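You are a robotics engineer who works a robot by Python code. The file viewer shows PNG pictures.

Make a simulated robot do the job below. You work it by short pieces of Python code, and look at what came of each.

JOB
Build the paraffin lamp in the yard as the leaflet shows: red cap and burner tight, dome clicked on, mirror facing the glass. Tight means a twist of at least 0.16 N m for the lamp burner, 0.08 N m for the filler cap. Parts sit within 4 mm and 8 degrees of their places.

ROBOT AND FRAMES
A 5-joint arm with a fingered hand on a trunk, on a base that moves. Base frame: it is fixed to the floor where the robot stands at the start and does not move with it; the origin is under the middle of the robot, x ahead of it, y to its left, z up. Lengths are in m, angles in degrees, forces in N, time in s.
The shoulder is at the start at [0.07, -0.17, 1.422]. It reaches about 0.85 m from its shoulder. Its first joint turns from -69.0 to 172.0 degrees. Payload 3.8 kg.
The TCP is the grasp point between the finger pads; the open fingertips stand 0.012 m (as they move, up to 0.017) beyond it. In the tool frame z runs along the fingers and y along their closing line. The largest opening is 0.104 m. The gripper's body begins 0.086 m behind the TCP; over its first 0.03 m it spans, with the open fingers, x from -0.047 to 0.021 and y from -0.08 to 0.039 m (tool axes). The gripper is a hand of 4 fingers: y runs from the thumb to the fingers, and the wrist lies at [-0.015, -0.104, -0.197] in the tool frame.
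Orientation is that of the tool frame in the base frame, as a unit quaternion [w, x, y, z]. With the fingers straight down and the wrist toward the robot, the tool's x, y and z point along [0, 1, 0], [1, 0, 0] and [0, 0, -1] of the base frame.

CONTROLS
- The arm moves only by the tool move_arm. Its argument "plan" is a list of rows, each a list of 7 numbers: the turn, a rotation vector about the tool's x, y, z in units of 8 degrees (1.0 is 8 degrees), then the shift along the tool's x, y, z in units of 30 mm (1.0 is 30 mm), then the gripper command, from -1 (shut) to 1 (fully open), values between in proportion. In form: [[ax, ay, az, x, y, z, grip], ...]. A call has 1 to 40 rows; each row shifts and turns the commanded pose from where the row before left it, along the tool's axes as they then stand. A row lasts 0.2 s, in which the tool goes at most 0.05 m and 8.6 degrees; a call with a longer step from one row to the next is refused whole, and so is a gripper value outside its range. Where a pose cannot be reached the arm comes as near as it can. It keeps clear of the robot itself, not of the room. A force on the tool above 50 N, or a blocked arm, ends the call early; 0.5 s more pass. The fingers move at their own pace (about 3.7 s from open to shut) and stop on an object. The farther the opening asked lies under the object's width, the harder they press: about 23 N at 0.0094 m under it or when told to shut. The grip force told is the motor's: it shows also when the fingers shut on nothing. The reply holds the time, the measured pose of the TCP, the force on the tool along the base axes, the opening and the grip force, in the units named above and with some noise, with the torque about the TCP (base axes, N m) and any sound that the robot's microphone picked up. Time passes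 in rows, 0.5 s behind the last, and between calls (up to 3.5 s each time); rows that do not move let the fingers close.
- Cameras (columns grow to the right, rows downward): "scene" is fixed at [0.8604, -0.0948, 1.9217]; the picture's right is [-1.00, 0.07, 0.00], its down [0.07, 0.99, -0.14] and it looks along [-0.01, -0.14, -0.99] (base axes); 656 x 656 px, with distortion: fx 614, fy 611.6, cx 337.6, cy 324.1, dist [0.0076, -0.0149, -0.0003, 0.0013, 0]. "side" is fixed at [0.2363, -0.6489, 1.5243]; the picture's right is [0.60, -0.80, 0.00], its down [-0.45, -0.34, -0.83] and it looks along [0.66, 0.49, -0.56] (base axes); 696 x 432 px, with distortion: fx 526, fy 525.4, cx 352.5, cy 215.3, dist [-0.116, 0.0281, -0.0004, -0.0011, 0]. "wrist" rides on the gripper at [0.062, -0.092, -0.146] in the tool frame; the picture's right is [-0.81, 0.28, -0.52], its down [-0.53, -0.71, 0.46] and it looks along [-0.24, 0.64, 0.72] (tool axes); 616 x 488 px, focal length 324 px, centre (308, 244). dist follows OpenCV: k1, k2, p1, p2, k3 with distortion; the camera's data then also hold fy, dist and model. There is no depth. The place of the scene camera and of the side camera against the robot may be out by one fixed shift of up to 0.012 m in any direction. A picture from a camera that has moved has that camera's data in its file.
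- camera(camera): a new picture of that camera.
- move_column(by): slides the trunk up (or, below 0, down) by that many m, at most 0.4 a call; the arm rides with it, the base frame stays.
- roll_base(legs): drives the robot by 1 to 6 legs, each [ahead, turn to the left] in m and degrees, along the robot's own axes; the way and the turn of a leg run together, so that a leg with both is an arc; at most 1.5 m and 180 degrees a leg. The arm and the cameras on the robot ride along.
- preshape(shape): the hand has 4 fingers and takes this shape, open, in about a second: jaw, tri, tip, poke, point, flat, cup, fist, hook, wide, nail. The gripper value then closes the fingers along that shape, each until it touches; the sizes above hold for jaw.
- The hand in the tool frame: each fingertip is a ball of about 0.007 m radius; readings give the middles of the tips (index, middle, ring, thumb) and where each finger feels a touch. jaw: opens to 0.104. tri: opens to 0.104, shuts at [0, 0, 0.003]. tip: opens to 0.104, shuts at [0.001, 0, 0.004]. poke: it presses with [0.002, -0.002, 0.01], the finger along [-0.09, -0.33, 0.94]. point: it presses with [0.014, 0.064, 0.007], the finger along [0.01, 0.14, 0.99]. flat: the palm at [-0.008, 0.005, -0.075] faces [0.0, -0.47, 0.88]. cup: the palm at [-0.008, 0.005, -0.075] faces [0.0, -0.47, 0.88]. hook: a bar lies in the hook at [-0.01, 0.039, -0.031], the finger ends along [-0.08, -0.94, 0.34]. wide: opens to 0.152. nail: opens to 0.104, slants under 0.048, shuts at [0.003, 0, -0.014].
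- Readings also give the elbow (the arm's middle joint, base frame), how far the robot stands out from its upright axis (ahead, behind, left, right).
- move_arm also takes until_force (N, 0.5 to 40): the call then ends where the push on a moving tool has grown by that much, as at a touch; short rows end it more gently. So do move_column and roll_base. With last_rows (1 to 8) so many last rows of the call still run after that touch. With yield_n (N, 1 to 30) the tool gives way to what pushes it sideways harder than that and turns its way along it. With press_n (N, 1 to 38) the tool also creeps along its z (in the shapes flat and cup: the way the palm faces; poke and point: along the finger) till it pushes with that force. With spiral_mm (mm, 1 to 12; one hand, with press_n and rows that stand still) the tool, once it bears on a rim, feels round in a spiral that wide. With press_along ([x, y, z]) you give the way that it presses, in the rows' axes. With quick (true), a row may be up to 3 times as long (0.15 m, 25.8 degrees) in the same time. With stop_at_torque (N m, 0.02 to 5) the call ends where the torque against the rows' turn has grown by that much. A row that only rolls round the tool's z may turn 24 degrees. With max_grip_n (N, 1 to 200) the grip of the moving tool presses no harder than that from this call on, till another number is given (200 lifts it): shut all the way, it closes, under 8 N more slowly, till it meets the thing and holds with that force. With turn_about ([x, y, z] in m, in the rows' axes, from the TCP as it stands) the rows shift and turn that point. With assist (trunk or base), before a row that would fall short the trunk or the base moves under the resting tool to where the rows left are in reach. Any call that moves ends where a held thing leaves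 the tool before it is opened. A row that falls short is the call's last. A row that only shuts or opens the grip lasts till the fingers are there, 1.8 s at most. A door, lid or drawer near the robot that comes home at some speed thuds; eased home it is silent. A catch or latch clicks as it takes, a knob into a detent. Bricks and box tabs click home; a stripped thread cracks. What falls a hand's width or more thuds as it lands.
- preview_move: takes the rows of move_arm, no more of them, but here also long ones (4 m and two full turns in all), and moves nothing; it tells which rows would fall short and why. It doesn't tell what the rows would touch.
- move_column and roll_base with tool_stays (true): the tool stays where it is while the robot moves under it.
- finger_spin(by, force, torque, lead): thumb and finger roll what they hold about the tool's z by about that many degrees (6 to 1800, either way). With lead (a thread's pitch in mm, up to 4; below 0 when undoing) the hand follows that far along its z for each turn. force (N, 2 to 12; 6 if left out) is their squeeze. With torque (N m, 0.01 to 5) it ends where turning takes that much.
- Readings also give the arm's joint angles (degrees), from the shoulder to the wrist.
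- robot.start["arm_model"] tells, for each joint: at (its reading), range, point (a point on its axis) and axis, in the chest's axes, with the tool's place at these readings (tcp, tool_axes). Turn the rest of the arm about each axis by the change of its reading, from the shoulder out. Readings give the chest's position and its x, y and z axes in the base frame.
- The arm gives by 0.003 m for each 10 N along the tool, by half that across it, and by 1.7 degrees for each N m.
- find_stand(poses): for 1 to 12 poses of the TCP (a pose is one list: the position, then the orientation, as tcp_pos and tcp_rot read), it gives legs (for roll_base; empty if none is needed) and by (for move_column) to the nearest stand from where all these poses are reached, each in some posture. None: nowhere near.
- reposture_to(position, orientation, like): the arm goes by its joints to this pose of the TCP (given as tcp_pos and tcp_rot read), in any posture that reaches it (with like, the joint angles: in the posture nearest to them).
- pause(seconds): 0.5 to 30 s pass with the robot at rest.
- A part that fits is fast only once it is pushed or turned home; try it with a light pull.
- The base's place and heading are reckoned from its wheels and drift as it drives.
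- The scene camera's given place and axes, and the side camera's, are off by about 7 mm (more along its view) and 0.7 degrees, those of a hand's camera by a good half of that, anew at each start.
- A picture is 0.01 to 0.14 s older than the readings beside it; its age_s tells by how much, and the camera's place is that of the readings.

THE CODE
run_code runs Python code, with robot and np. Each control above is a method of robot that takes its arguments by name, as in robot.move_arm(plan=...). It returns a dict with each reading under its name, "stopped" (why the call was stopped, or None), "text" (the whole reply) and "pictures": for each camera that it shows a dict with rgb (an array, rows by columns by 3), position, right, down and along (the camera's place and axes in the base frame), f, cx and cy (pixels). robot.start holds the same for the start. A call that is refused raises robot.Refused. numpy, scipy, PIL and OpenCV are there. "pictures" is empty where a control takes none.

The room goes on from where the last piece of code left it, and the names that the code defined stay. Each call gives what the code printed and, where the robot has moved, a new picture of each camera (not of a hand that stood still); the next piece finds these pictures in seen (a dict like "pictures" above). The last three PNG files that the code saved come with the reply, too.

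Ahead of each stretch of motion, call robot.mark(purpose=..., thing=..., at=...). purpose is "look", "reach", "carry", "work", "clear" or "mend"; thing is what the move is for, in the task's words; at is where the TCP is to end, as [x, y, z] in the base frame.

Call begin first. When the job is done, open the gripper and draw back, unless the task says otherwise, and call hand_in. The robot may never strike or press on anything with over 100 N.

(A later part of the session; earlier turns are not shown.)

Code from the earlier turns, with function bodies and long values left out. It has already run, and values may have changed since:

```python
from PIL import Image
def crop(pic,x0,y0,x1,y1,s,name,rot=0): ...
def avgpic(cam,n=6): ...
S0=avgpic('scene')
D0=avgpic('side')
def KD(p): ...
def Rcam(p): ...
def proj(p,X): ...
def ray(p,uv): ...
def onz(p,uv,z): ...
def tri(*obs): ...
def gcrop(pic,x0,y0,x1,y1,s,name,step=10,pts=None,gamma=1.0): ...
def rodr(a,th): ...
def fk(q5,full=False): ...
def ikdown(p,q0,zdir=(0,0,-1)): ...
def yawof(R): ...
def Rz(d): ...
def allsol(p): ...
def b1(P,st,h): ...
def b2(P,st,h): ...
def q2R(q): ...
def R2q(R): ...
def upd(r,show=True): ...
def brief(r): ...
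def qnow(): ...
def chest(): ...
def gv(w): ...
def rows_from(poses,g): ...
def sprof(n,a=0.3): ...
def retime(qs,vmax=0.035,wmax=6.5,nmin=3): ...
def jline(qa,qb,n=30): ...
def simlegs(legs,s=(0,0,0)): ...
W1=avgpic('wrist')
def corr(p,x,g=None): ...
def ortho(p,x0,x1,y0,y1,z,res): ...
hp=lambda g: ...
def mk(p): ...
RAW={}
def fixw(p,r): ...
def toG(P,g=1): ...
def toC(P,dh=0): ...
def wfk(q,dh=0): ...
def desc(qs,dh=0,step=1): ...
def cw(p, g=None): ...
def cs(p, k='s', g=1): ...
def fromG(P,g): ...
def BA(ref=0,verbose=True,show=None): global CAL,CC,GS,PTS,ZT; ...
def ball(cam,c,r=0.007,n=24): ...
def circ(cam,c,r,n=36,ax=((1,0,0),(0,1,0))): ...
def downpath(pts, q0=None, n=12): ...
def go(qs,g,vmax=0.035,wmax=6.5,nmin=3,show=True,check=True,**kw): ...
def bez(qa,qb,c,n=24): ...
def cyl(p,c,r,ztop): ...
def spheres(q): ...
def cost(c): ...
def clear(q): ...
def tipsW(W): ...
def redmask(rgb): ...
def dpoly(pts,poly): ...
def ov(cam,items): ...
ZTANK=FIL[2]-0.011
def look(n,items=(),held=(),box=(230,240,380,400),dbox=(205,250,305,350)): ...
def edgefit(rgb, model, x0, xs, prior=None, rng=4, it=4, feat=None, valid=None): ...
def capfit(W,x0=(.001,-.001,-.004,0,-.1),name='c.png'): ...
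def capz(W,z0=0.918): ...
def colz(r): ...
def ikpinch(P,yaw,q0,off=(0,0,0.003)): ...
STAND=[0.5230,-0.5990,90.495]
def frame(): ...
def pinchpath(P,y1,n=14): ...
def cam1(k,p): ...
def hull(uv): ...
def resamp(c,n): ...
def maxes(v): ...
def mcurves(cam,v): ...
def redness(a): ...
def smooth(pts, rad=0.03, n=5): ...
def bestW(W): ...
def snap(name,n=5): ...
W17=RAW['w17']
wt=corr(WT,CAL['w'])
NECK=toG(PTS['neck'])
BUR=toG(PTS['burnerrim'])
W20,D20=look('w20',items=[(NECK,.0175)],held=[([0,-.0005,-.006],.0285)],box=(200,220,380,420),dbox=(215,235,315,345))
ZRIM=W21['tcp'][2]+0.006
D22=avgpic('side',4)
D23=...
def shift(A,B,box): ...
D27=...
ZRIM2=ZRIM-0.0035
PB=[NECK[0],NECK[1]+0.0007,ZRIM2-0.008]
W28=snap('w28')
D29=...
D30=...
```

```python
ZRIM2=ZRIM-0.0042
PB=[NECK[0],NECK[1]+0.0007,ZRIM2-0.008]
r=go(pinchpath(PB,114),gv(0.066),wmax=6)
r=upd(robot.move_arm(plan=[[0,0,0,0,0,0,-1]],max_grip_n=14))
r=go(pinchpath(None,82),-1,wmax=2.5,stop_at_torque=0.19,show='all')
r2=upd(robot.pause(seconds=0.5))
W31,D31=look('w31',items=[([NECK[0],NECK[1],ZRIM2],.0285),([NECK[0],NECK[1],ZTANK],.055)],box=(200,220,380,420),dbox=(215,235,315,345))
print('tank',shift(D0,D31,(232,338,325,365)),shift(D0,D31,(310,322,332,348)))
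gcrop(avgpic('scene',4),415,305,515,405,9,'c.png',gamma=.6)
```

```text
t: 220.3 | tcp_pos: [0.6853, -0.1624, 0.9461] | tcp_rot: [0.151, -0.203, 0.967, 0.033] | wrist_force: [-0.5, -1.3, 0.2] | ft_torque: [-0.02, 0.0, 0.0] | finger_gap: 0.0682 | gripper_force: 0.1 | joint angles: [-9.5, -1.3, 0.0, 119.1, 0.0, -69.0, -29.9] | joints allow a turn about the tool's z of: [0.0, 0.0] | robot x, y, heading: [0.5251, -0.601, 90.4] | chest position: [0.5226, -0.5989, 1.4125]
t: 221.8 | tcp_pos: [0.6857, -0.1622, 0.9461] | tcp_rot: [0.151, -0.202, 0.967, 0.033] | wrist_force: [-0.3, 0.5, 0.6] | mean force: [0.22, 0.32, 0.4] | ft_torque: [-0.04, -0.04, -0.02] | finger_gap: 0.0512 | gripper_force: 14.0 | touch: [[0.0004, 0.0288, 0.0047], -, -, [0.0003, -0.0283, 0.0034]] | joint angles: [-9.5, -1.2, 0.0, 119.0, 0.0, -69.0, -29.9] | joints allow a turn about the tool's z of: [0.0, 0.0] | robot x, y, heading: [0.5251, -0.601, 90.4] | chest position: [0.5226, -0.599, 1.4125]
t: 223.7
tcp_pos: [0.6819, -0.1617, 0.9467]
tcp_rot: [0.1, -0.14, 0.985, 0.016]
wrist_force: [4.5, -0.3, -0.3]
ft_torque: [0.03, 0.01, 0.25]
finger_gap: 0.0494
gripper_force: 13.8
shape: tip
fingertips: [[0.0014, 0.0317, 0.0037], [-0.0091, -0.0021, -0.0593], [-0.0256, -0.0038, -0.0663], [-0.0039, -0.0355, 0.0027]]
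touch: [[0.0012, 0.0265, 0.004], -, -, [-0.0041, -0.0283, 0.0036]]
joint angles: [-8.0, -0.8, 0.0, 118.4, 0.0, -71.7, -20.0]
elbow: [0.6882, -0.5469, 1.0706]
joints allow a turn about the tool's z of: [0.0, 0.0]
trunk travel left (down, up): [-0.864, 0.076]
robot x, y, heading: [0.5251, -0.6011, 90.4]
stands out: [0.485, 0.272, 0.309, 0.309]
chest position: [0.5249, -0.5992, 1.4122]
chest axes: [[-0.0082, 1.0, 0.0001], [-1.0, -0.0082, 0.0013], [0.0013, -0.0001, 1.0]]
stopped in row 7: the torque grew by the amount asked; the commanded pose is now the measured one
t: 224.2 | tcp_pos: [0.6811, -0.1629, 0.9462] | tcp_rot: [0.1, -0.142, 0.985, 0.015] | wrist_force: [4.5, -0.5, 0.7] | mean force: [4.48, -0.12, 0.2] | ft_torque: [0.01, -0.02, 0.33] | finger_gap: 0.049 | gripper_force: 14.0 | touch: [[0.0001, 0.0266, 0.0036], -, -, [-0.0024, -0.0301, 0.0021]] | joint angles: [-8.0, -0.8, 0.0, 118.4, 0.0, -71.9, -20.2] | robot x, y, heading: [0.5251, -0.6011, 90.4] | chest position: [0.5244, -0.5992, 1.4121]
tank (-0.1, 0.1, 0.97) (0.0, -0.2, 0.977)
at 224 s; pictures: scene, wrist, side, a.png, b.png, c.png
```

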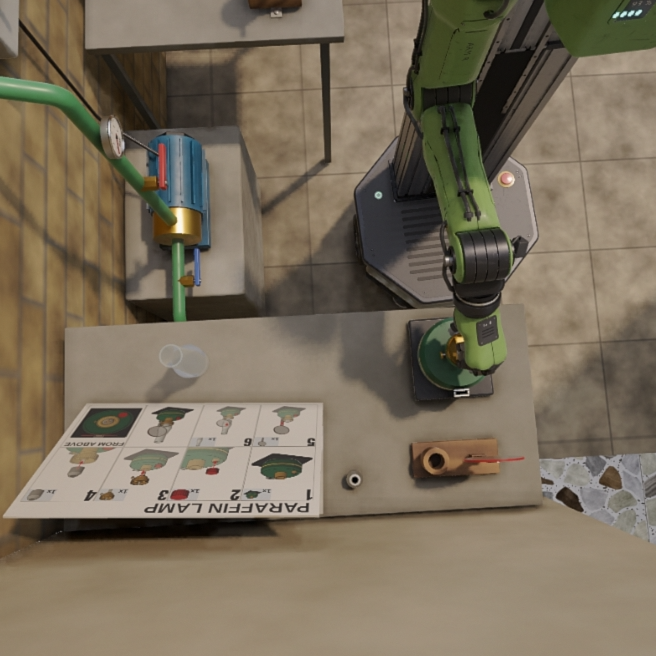

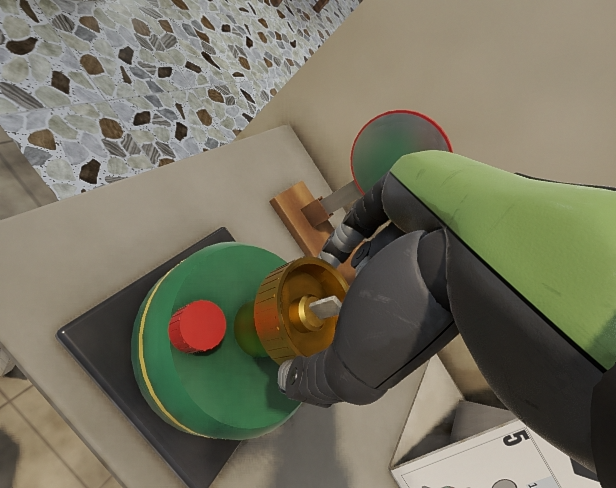

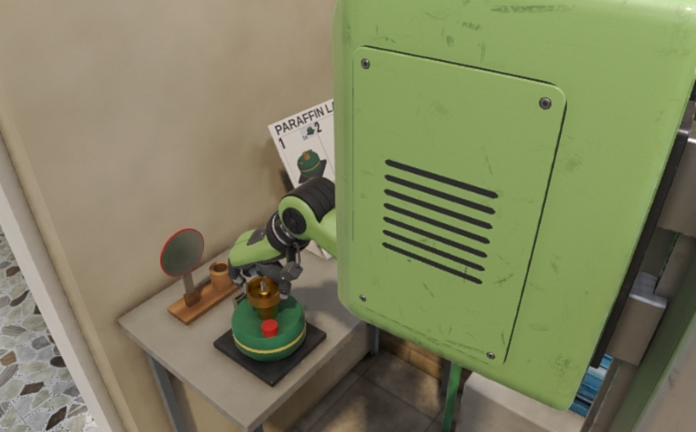

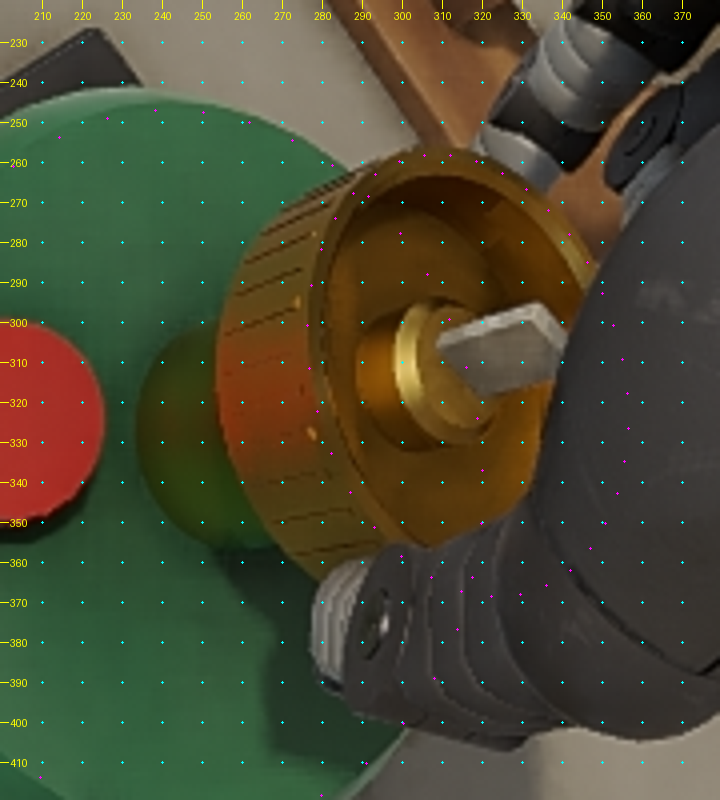

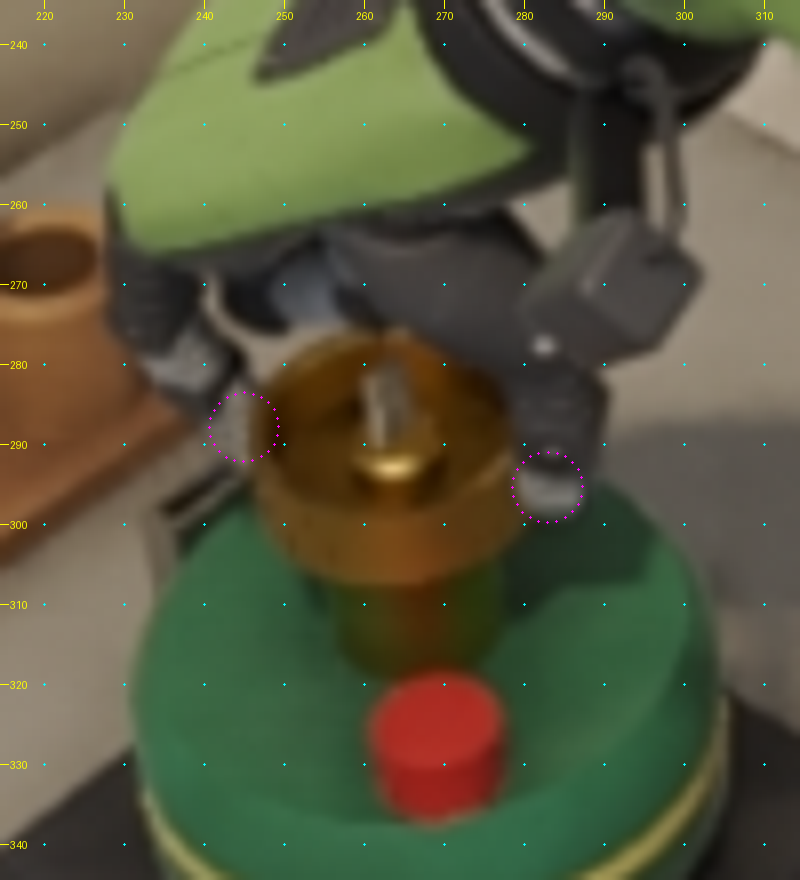

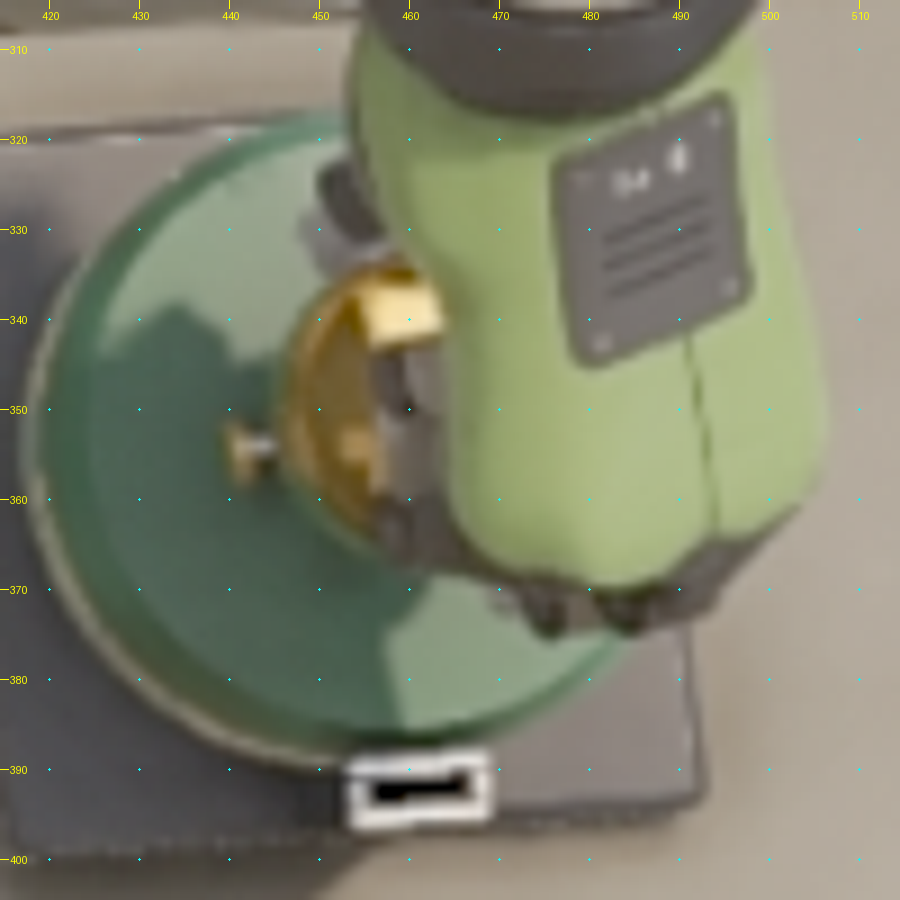

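```python
DOME=toG(PTS['dometop']);print(DOME,ZT)
it=[(DOME,.009),(DOME,.0055),([*DOME[:2],ZT+.021],.0135),([*DOME[:2],ZT],.0135)]
ims=[]
for W,cam,box in((RAW['w15'],cw(RAW['w15']),(392,380,447,435)),(W1,cam1('w1',W1),(290,92,320,122)),(D0,cam1('d',D0),(250,228,280,258)),(S0,cam1('s',S0),(339,464,369,494))):
    gcrop(W,*box,480/(box[2]-box[0]),'t.png',pts=np.vstack([circ(cam,c,r_,24) for c,r_ in it]));ims.append(np.array(Image.open('t.png').resize((480,480))))
import os;os.remove('t.png')
Image.fromarray(np.vstack([np.hstack(ims[:2]),np.hstack(ims[2:])])).save('a.png')
TL,BL=[toG(tri((CC['s'],a),(CC['d'],b))[0]) for a,b in(((319,517),(268,125)),((323,403),(327,259)))];print(TL,BL)
gcrop(W17,380,330,616,488,5,'b.png',pts=proj(cw(W17),[BL+(TL-BL)*t for t in np.linspace(0,1,20)]),gamma=.7,step=20)
gcrop(W1,290,0,400,160,6,'c.png',pts=proj(cam1('w1',W1),[BL+(TL-BL)*t for t in np.linspace(0,1,20)]),gamma=.7)
for dh in(0,-.02,-.04,-.06):
    q,e=ikdown(toC([*DOME[:2],.842],dh),np.array([27,19,62,-57,29.]));print(dh,round(e,3));desc([q],dh)
kn=onz(cam1('s',S0),(441,354.7),ZRIM2-.027)-NECK;print('knob',np.degrees(np.arctan2(kn[1],kn[0])),np.hypot(*kn[:2]))
d=toG(PTS['plateFR'])-toG(PTS['plateNR']);print('plate',np.degrees(np.arctan2(d[1],d[0])));d=toG(PTS['socket'])-NECK;print('socket',np.degrees(np.arctan2(d[1],d[0]))-90)
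```

```text
[0.88118247 0.02873834 0.85277832] 0.8195241884477625
[0.9393632  0.04232616 1.08606671] [ 0.92070795 -0.10820423  0.82612229]
0 0.0
[0.881 0.029 0.842] yaw 63.3 z [ 0.  0. -1.] q [ 33.  16.  37. -37.  23.] elb [ 0.78 -0.32  1.15] wr [ 0.85 -0.07  1.04] cam [ 0.78 -0.03  0.99]
-0.02 0.0
[0.881 0.029 0.842] yaw 62.4 z [ 0.  0. -1.] q [ 31.  16.  46. -43.  24.] elb [ 0.79 -0.34  1.13] wr [ 0.85 -0.07  1.04] cam [ 0.78 -0.02  0.99]
-0.04 0.0
[0.881 0.029 0.842] yaw 61.5 z [-0.  0. -1.] q [ 29.  17.  52. -48.  25.] elb [ 0.79 -0.34  1.1 ] wr [ 0.84 -0.07  1.04] cam [ 0.78 -0.02  0.99]
-0.06 0.0
[0.881 0.029 0.842] yaw 60.6 z [-0.  0. -1.] q [ 28.  18.  58. -53.  26.] elb [ 0.79 -0.35  1.08] wr [ 0.84 -0.07  1.04] cam [ 0.78 -0.02  0.99]
knob 4.243267200723907 0.03331102240455119
plate -2.6983434437967406
socket -2.6950958287229128
at 224 s; pictures: a.png, b.png, c.png
```

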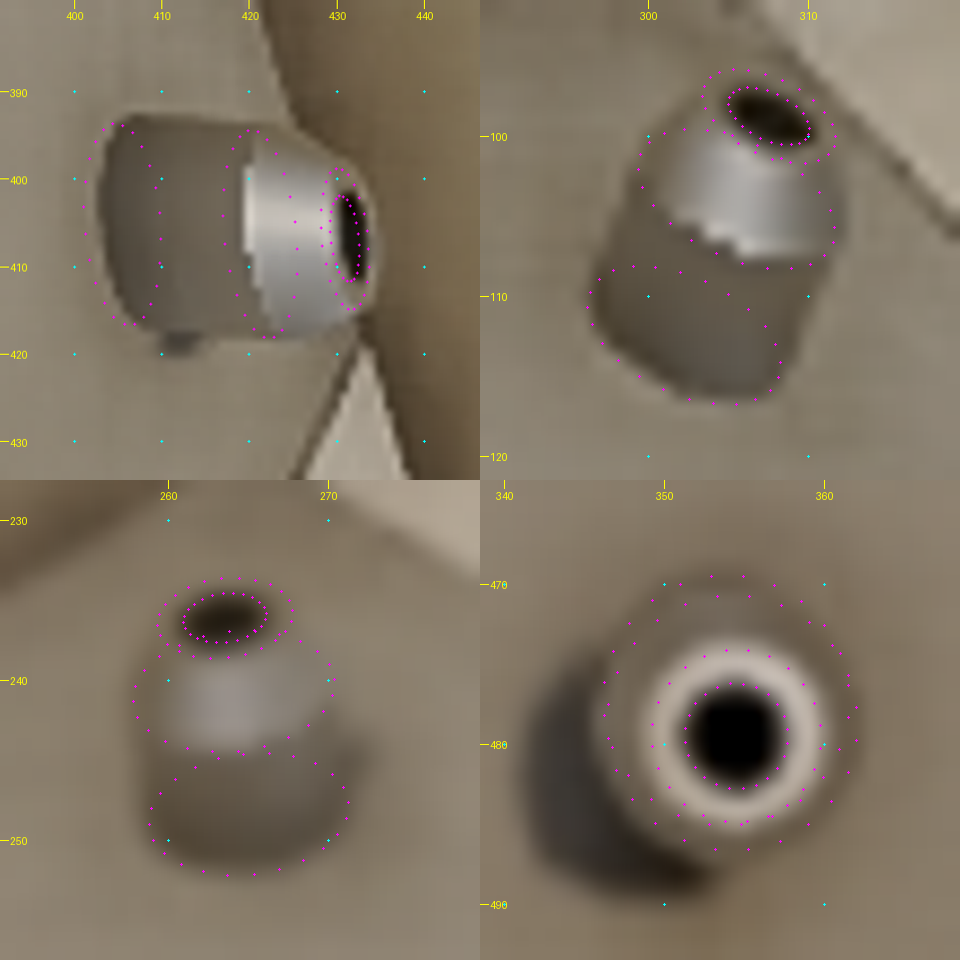

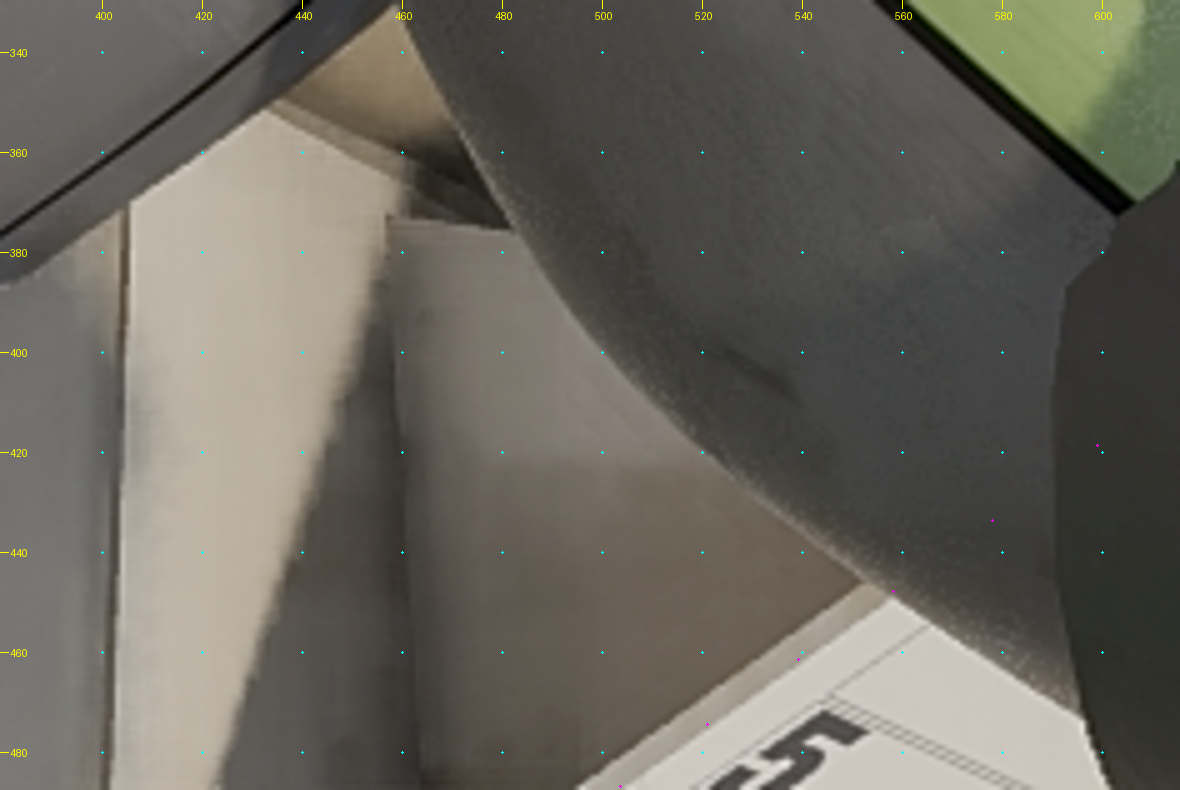

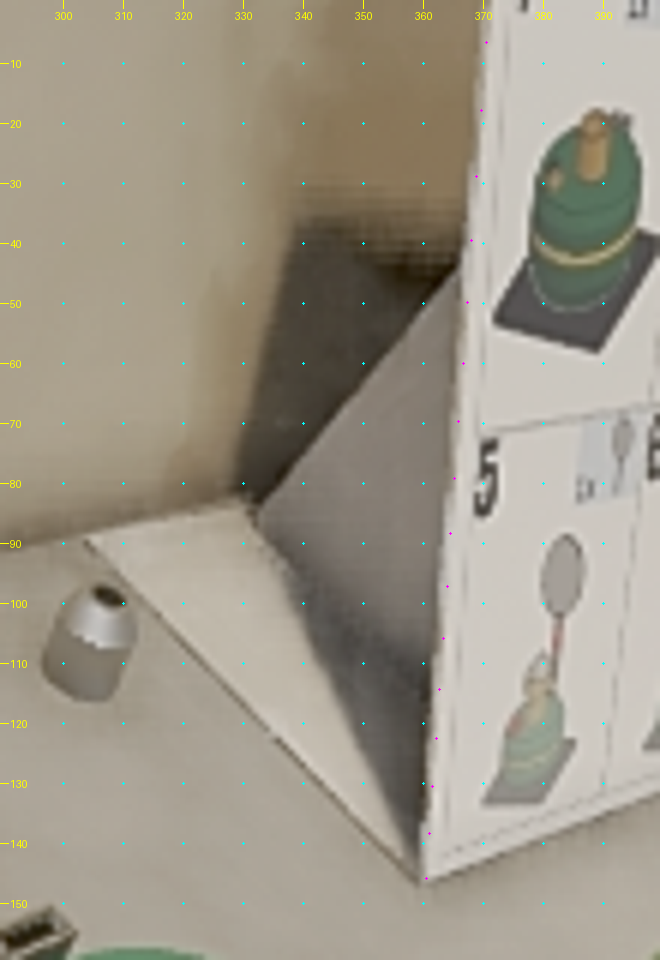

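```python
def bcirc(cam,c):
    c=np.array(c,float);return np.vstack([circ(cam,c-[0,0,dz],r_,48) for dz,r_ in((0,.0255),(.016,.0255),(.016,.009),(.004,.009))]+[proj(cam,c+[0,0,.0155])])
ims=[]
for W,cam,c,box in((RAW['w17'],cw(RAW['w17']),BUR,(220,275,320,375)),(W20,wt,[0.0002,0.0002,-.006],(245,245,365,365)),(W28,cw(W28),[NECK[0],NECK[1],ZRIM2+.0007],(245,245,365,365)),(D22,cs(D22,'d'),[NECK[0],NECK[1],ZRIM],(240,265,285,310))):
    gcrop(W,*box,560/(box[2]-box[0]),'t.png',pts=bcirc(cam,c),gamma=.7);ims.append(np.array(Image.open('t.png').resize((560,560))))
os.remove('t.png');Image.fromarray(np.vstack([np.hstack(ims[:2]),np.hstack(ims[2:])])).save('a.png')
HP=[]
for t in np.linspace(0,1,8):
    c=np.array([0.025,-0.055])*(1-t)+np.array([-0.06,-0.14])*t
    for s_ in(-.025,0,.025):
        for x_ in(-.047,.024): HP.append([x_,c[0]+s_*.73,c[1]-s_*.68])
HP+=[[-.04,.04,-.015],[-.04,.01,-.015],[-.018,.074,-.01],[-.018,.07,-.04],[-.055,-.104,-.197],[-.05,-.075,-.22],[-.05,-.13,-.175]];HP=np.array(HP)
def leafclear(q):
    T,R,_=wfk(q);P_=HP@R.T+T;u=(TL-BL)/np.linalg.norm(TL-BL);w=np.array([.995,-.1,0]);w-=u*(w@u);w/=np.linalg.norm(w)
    d=P_-BL;a=np.clip(d@u,0,.3);b=np.clip(d@w,0,.42);return np.linalg.norm(d-np.outer(a,u)-np.outer(b,w),axis=1).min()-.004
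qs=downpath(smooth([[NECK[0],NECK[1],0.995],[0.80,-0.10,0.98],[0.845,0.02,0.915],[DOME[0]-.012,DOME[1]+.002,0.885]],[.02,.05,.03]),n=3)
qq=retime(qs,.03)
for q in qq: T,R,_=wfk(q);print(T.round(3),round(yawof(R)),round(leafclear(q),3))
print(leafclear(ikdown(toC([*DOME[:2],.8405]),qq[-1])[0]))
```

```text
[ 0.681 -0.162  0.946] 106 0.232
[ 0.681 -0.163  0.948] 105 0.231
[ 0.681 -0.163  0.953] 102 0.229
[ 0.682 -0.163  0.96 ] 98 0.226
[ 0.682 -0.163  0.969] 92 0.224
[ 0.685 -0.163  0.984] 88 0.223
[ 0.707 -0.151  0.992] 83 0.199
[ 0.733 -0.137  0.989] 78 0.169
[ 0.758 -0.123  0.985] 73 0.136
[ 0.782 -0.106  0.98 ] 69 0.105
[ 0.8   -0.086  0.971] 66 0.08
[ 0.814 -0.062  0.959] 65 0.062
[ 0.823 -0.038  0.946] 64 0.049
[ 0.833 -0.013  0.933] 64 0.037
[0.843 0.01  0.919] 64 0.037
[0.856 0.024 0.902] 64 0.031
[0.865 0.029 0.89 ] 63 0.025
[0.869 0.031 0.885] 63 0.022
0.0169021143782714
at 224 s; pictures: a.png
```

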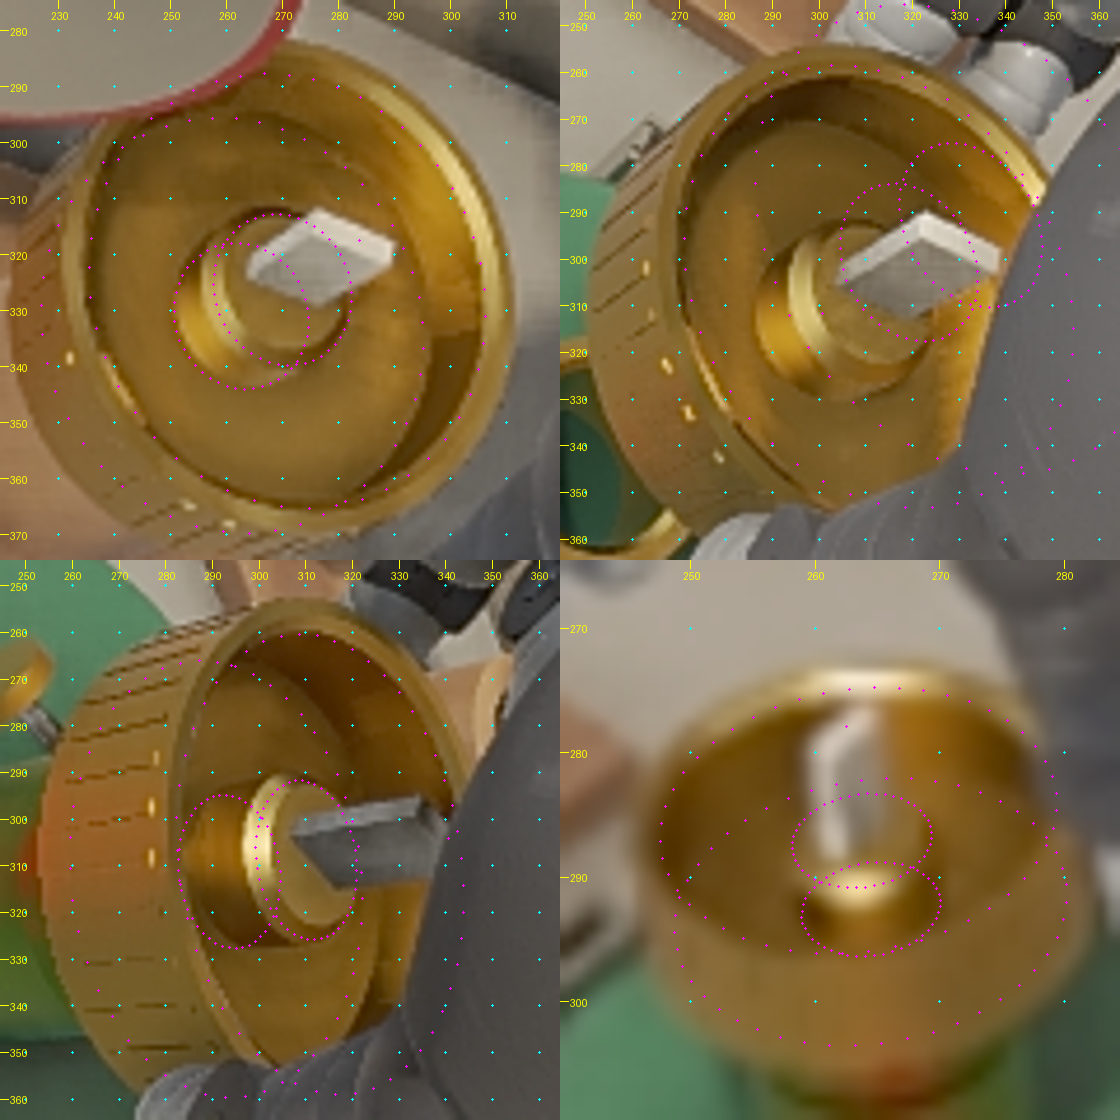

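```python
robot.mark(purpose="clear",thing="lamp burner",at=[NECK[0]+.005,NECK[1],0.992])
r=upd(robot.move_arm(plan=[[0,0,0,0,0,0,gv(0.068)]]))
r=go(downpath([[NECK[0]+.004,NECK[1],0.992]],n=8),gv(0.1),vmax=0.018)
W32=snap('w32');D32=avgpic('side',4)
robot.mark(purpose="reach",thing="dome",at=[DOME[0],DOME[1],0.8405])
r=upd(robot.preshape(shape='tri'))
qs=downpath(smooth([[0.79,-0.10,0.985],[0.845,0.015,0.915],[DOME[0]-.008,DOME[1],0.882]],[.05,.03]),n=3)
print(min(leafclear(q) for q in qs));assert min(leafclear(q) for q in qs)>0.012
r=go(qs,gv(0.046),vmax=0.028,show='all')
it=[(DOME,.0095),(DOME,.005),([*DOME[:2],ZT+.021],.014),([*DOME[:2],ZT],.014)]
W33,D33=look('w33',items=it,box=(230,250,370,400),dbox=(215,170,315,270))
gcrop(avgpic('scene',4),280,400,420,520,8,'c.png',gamma=.7)
```

```text
t: 226.2 | tcp_pos: [0.6804, -0.1622, 0.9459] | tcp_rot: [0.1, -0.142, 0.985, 0.015] | wrist_force: [0.3, -0.2, -0.3] | mean force: [1.8, -0.07, 0.09] | ft_torque: [-0.01, -0.01, 0.04] | finger_gap: 0.0692 | gripper_force: 0.0 | joint angles: [-8.0, -0.8, 0.0, 118.4, 0.0, -71.9, -20.2] | joints allow a turn about the tool's z of: [0.0, 0.0] | robot x, y, heading: [0.5251, -0.601, 90.4] | chest position: [0.523, -0.5998, 1.4125]
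t: 228.0 | tcp_pos: [0.6897, -0.1634, 0.9915] | tcp_rot: [-0.002, 0.029, 1.0, 0.001] | wrist_force: [-0.2, 0.8, -0.3] | ft_torque: [0.0, 0.01, 0.0] | finger_gap: 0.0928 | gripper_force: 0.1 | joint angles: [-5.1, 2.8, 0.0, 125.5, 0.0, -83.5, 5.0] | joints allow a turn about the tool's z of: [0.0, 0.0] | robot x, y, heading: [0.5251, -0.601, 90.4] | chest position: [0.523, -0.5998, 1.4125]
t: 229.9 | tcp_pos: [0.6898, -0.1634, 0.9914] | tcp_rot: [-0.002, 0.028, 1.0, 0.001] | wrist_force: [0.4, 0.8, -0.1] | ft_torque: [-0.01, 0.05, 0.0] | finger_gap: 0.0945 | gripper_force: 0.0 | joint angles: [-5.1, 2.8, 0.0, 125.4, 0.0, -83.5, 5.0] | robot x, y, heading: [0.5251, -0.601, 90.4] | chest position: [0.523, -0.5998, 1.4125]
0.01836273915296066
t: 233.5
tcp_pos: [0.8741, 0.028, 0.8855]
tcp_rot: [0.0, 0.238, 0.971, 0.002]
wrist_force: [0.2, -0.1, 0.0]
ft_torque: [-0.02, 0.01, -0.02]
finger_gap: 0.0457
gripper_force: 0.0
shape: tri
fingertips: [[0.0086, 0.0297, 0.0036], [-0.0097, 0.0305, 0.0042], [-0.0245, -0.0079, -0.0551], [0.0005, -0.0313, 0.0036]]
joint angles: [28.4, 16.6, 0.0, 54.5, 0.0, -49.3, 24.6]
elbow: [0.7856, -0.3446, 1.1397]
joints allow a turn about the tool's z of: [0.0, 0.0]
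trunk travel left (down, up): [-0.864, 0.076]
robot x, y, heading: [0.5251, -0.601, 90.4]
stands out: [0.681, 0.272, 0.309, 0.412]
chest position: [0.523, -0.5999, 1.4125]
chest axes: [[-0.0087, 1.0, 0.0], [-1.0, -0.0087, 0.0002], [0.0002, 0.0, 1.0]]
at 234 s; pictures: scene, wrist, side, a.png, b.png, c.png
```

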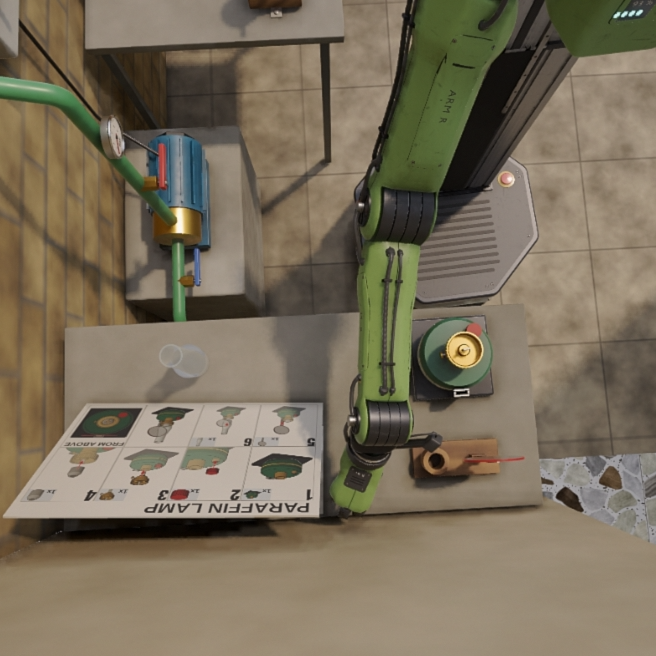

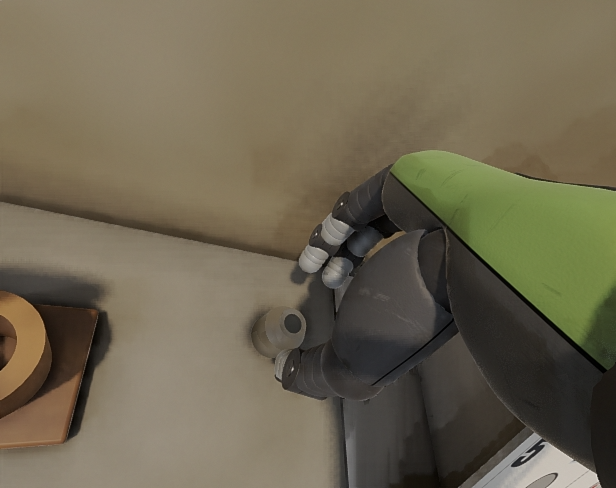

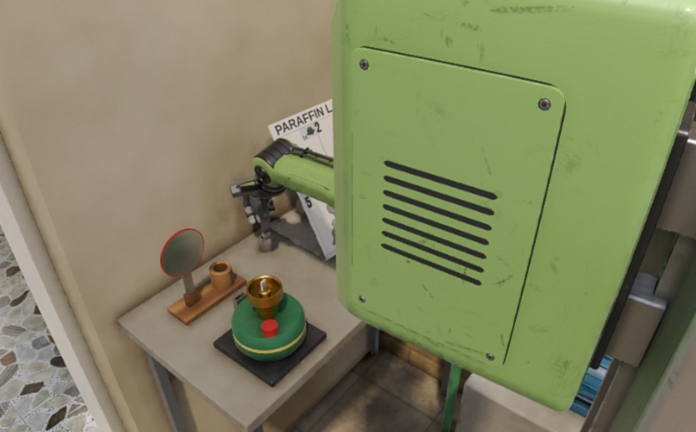

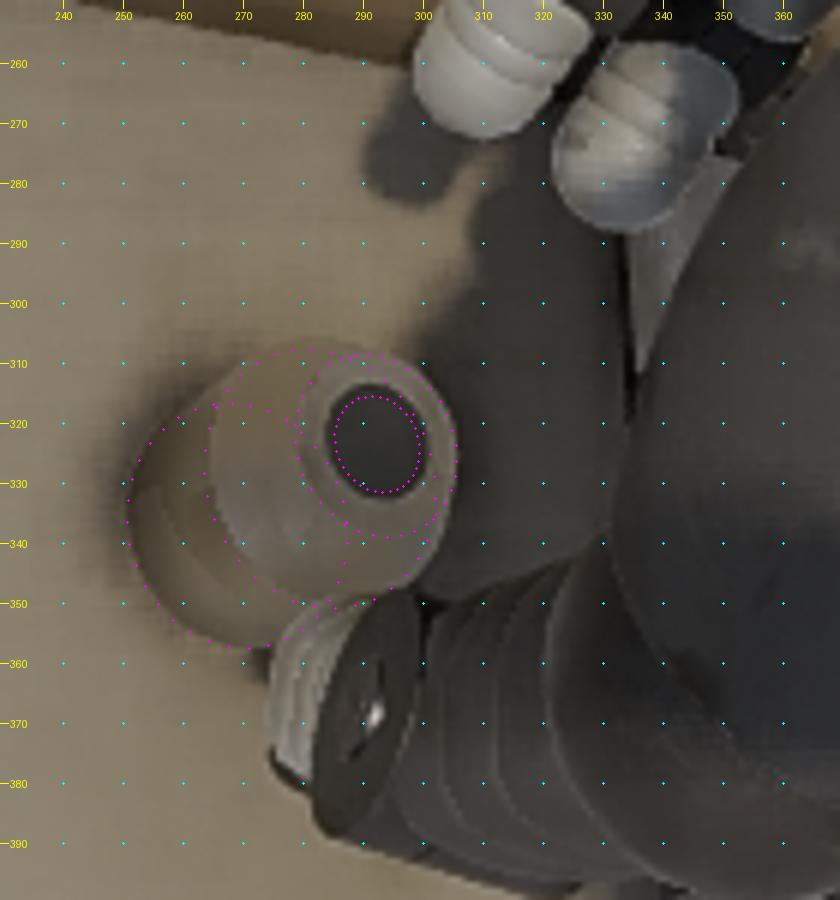

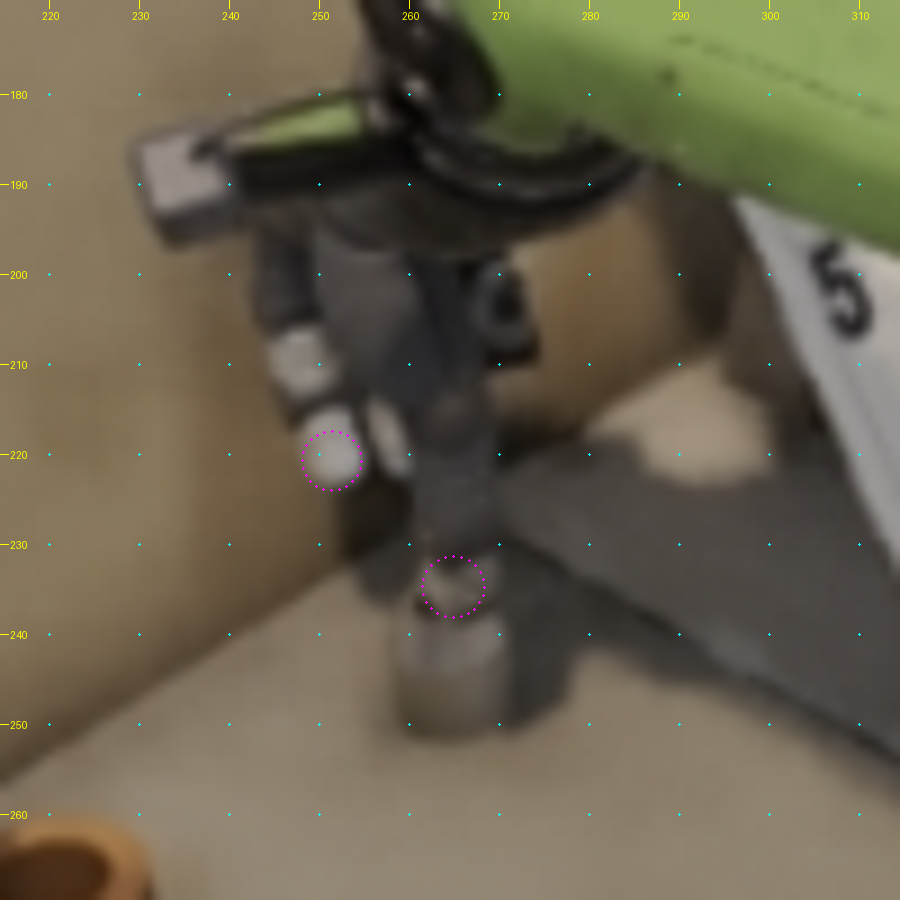

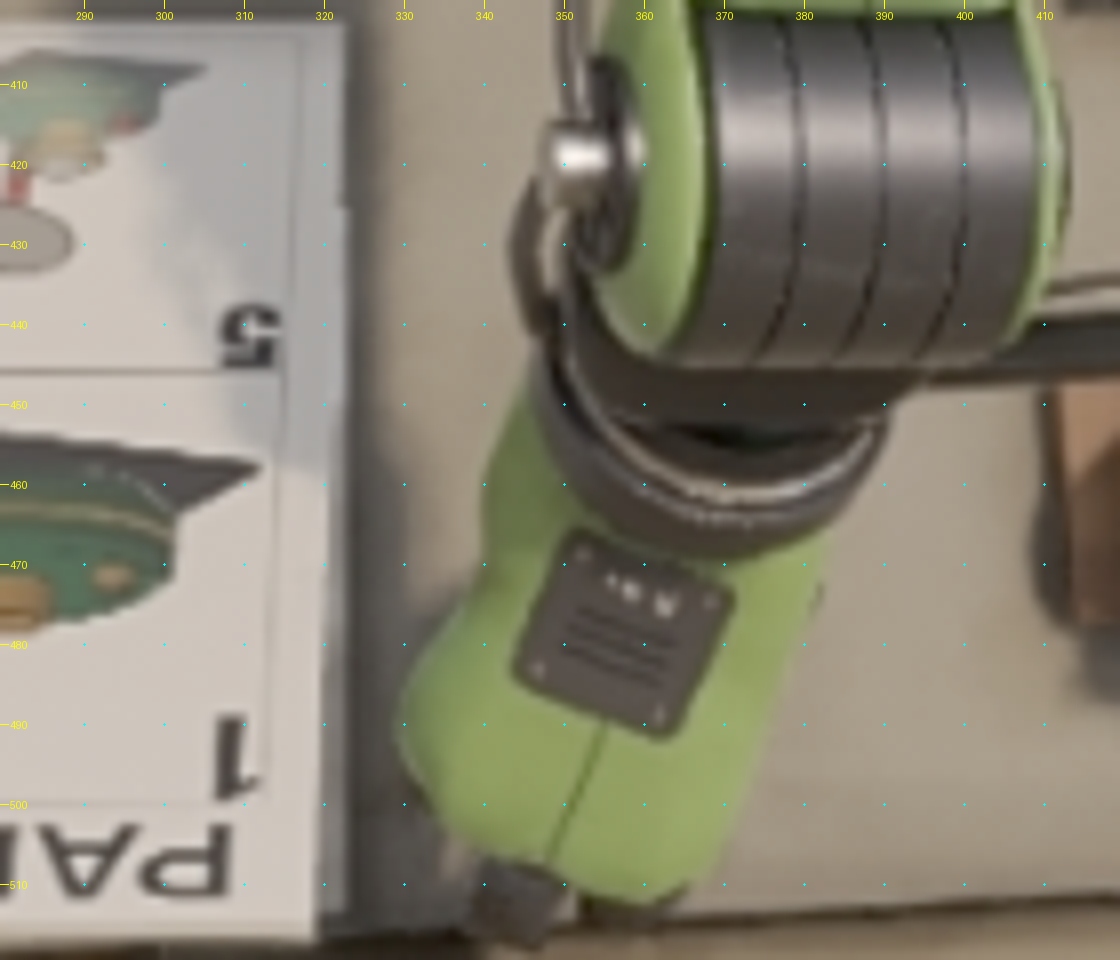

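```python
STAND[1]=-0.5995
DG=np.array([DOME[0]+.0003,DOME[1]+.0008,0.8408])
r=go(downpath(smooth([[DG[0],DG[1],0.864],DG],.01),n=3),gv(0.039),vmax=0.011)
print(wfk(qnow())[0].round(4))
r=upd(robot.move_arm(plan=[[0,0,0,0,0,0,-1]],max_grip_n=4),'all')
W34,D34=look('w34',items=it,box=(240,240,380,390),dbox=(215,180,315,280))
```

```text
t: 235.7 | tcp_pos: [0.8825, 0.03, 0.84] | tcp_rot: [0.0, 0.231, 0.973, 0.001] | wrist_force: [-1.7, -0.4, -0.4] | ft_torque: [0.01, -0.01, 0.01] | finger_gap: 0.0389 | gripper_force: 0.1 | joint angles: [33.9, 15.9, 0.0, 35.4, 0.0, -35.3, 22.3] | joints allow a turn about the tool's z of: [0.0, 0.0] | robot x, y, heading: [0.5251, -0.601, 90.4] | chest position: [0.5231, -0.5998, 1.4125]
[0.8822 0.03   0.8401]
t: 237.2
tcp_pos: [0.8824, 0.0299, 0.8404]
tcp_rot: [0.0, 0.231, 0.973, 0.001]
wrist_force: [-0.5, -0.4, 0.1]
mean force: [0.04, -0.15, 0.13]
ft_torque: [-0.03, -0.01, 0.04]
finger_gap: 0.0229
gripper_force: 3.5
shape: tri
fingertips: [[0.0093, 0.0187, 0.0039], [-0.0088, 0.0173, 0.0041], [-0.025, -0.0067, -0.0586], [-0.0001, -0.0199, 0.0031]]
touch: [[0.0074, 0.0129, 0.0042], [-0.0055, 0.0119, 0.004], -, [0.0014, -0.0135, 0.003]]
joint angles: [33.8, 15.9, 0.0, 35.5, 0.0, -35.4, 22.3]
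elbow: [0.7794, -0.3222, 1.156]
joints allow a turn about the tool's z of: [0.0, 0.0]
trunk travel left (down, up): [-0.864, 0.076]
robot x, y, heading: [0.5251, -0.601, 90.4]
stands out: [0.675, 0.272, 0.309, 0.419]
chest position: [0.5229, -0.6, 1.4125]
chest axes: [[-0.0086, 1.0, 0.0001], [-1.0, -0.0086, 0.0001], [0.0001, -0.0001, 1.0]]
at 237 s; pictures: scene, wrist, side, a.png, b.png
```

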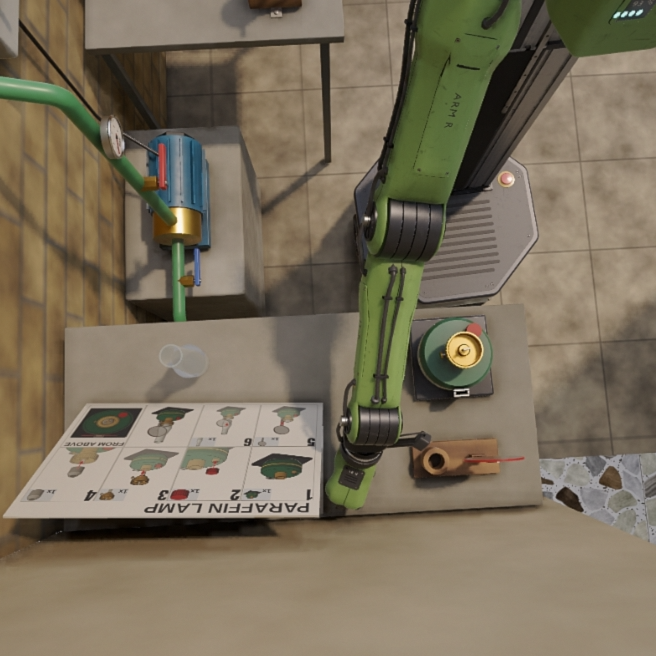

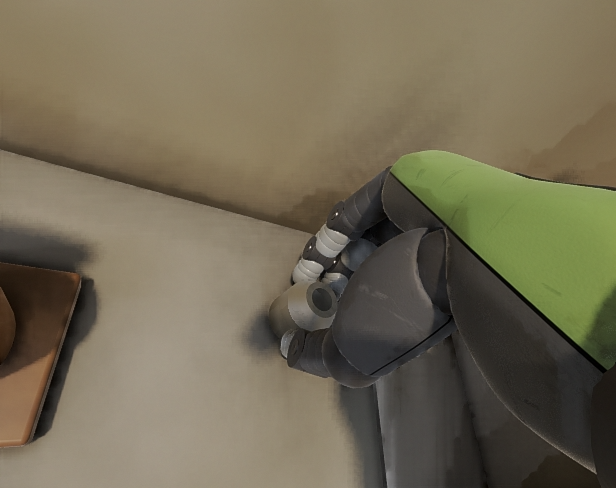

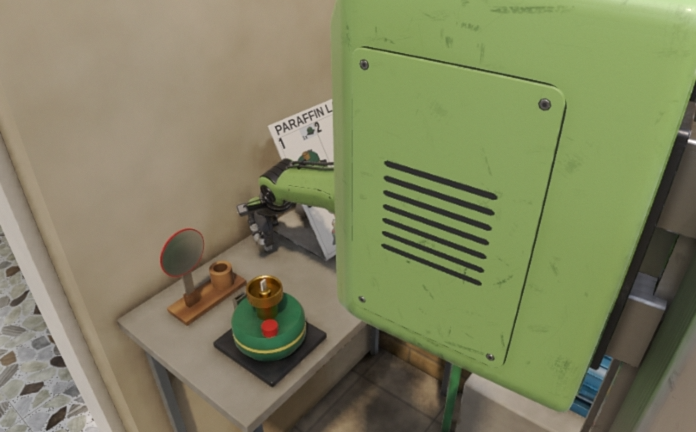

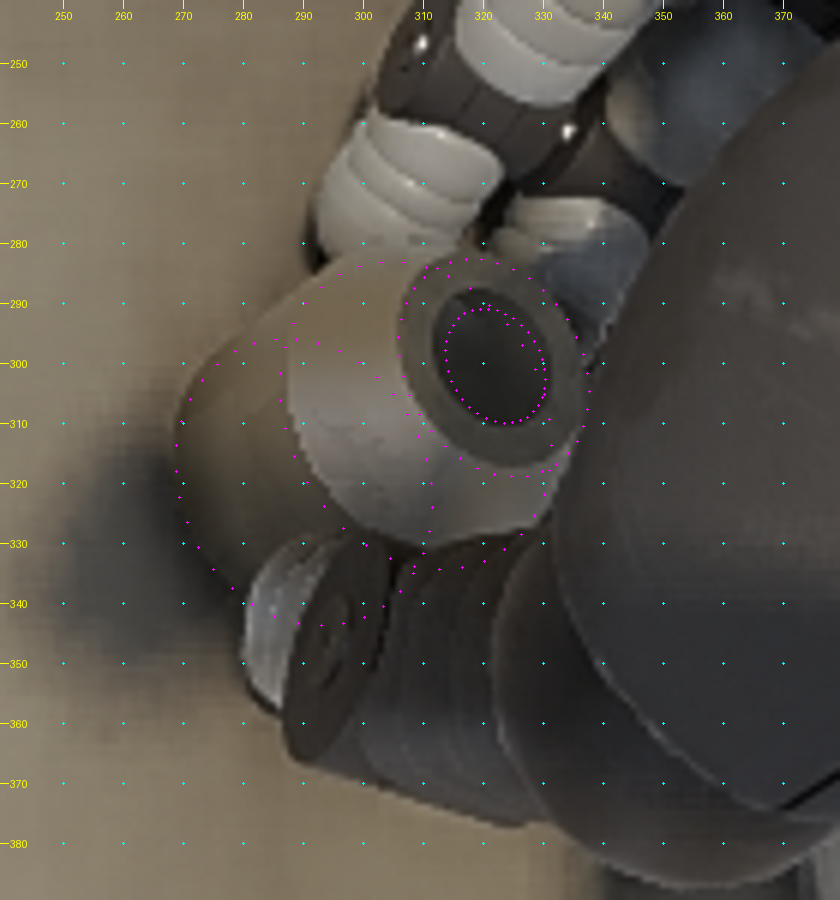

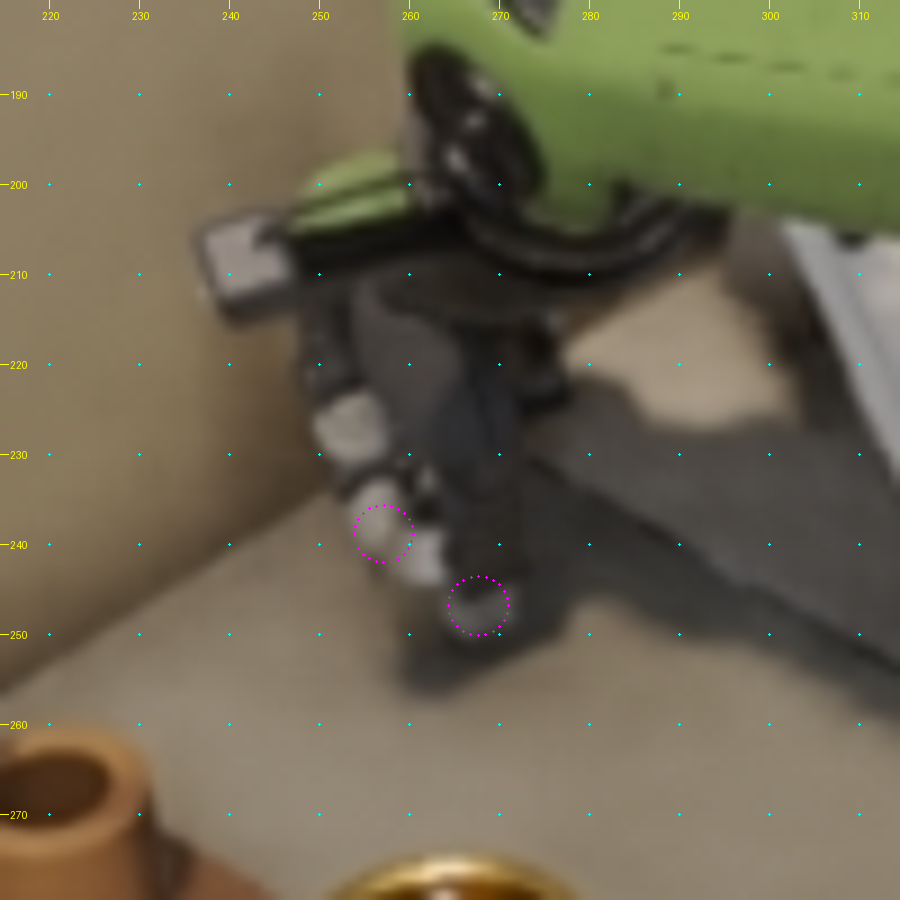

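```python
robot.mark(purpose="carry",thing="dome",at=[NECK[0],NECK[1],0.964])
qs=downpath(smooth([[DG[0]-.003,DG[1],0.872],[0.842,0.01,0.92],[0.77,-0.12,1.003],[NECK[0],NECK[1],0.999]],[.015,.03,.05]),n=3)
print(min(leafclear(q) for q in qs));assert min(leafclear(q) for q in qs)>0.011
r=go(qs,-1,vmax=0.028,show='all')
held=[([0,0,-.0127],.0095),([0,0,-.0127],.0057),([0,0,-.0005],.014),([0,0,.0205],.014)]
it=[([NECK[0],NECK[1],ZRIM2],.0285),([NECK[0],NECK[1],ZRIM2],.025),([NECK[0],NECK[1],ZRIM2-.016],.0092)]
W35,D35=look('w35',items=it,held=held,box=(210,240,370,400),dbox=(215,220,315,320))
```

```text
0.015257067746980785
t: 240.9
tcp_pos: [0.685, -0.1633, 0.9995]
tcp_rot: [0.0, 0.018, 1.0, 0.0]
wrist_force: [-0.2, 0.1, -0.4]
ft_torque: [0.0, 0.0, 0.03]
finger_gap: 0.0227
gripper_force: 3.8
shape: tri
fingertips: [[0.0081, 0.0181, 0.0038], [-0.0088, 0.0173, 0.0041], [-0.0246, -0.0054, -0.062], [0.0, -0.0213, 0.0029]]
touch: [[0.006, 0.0132, 0.0038], [-0.0058, 0.0119, 0.0049], -, [0.0016, -0.0142, 0.0029]]
joint angles: [-4.6, 2.0, 0.0, 126.8, 0.0, -85.1, 3.3]
elbow: [0.7021, -0.5238, 1.0723]
joints allow a turn about the tool's z of: [0.0, 0.0]
trunk travel left (down, up): [-0.864, 0.076]
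robot x, y, heading: [0.5251, -0.601, 90.4]
stands out: [0.489, 0.272, 0.309, 0.309]
chest position: [0.523, -0.5998, 1.4125]
chest axes: [[-0.0086, 1.0, -0.0001], [-1.0, -0.0086, 0.0001], [0.0001, 0.0001, 1.0]]
at 241 s; pictures: scene, wrist, side, a.png, b.png
```

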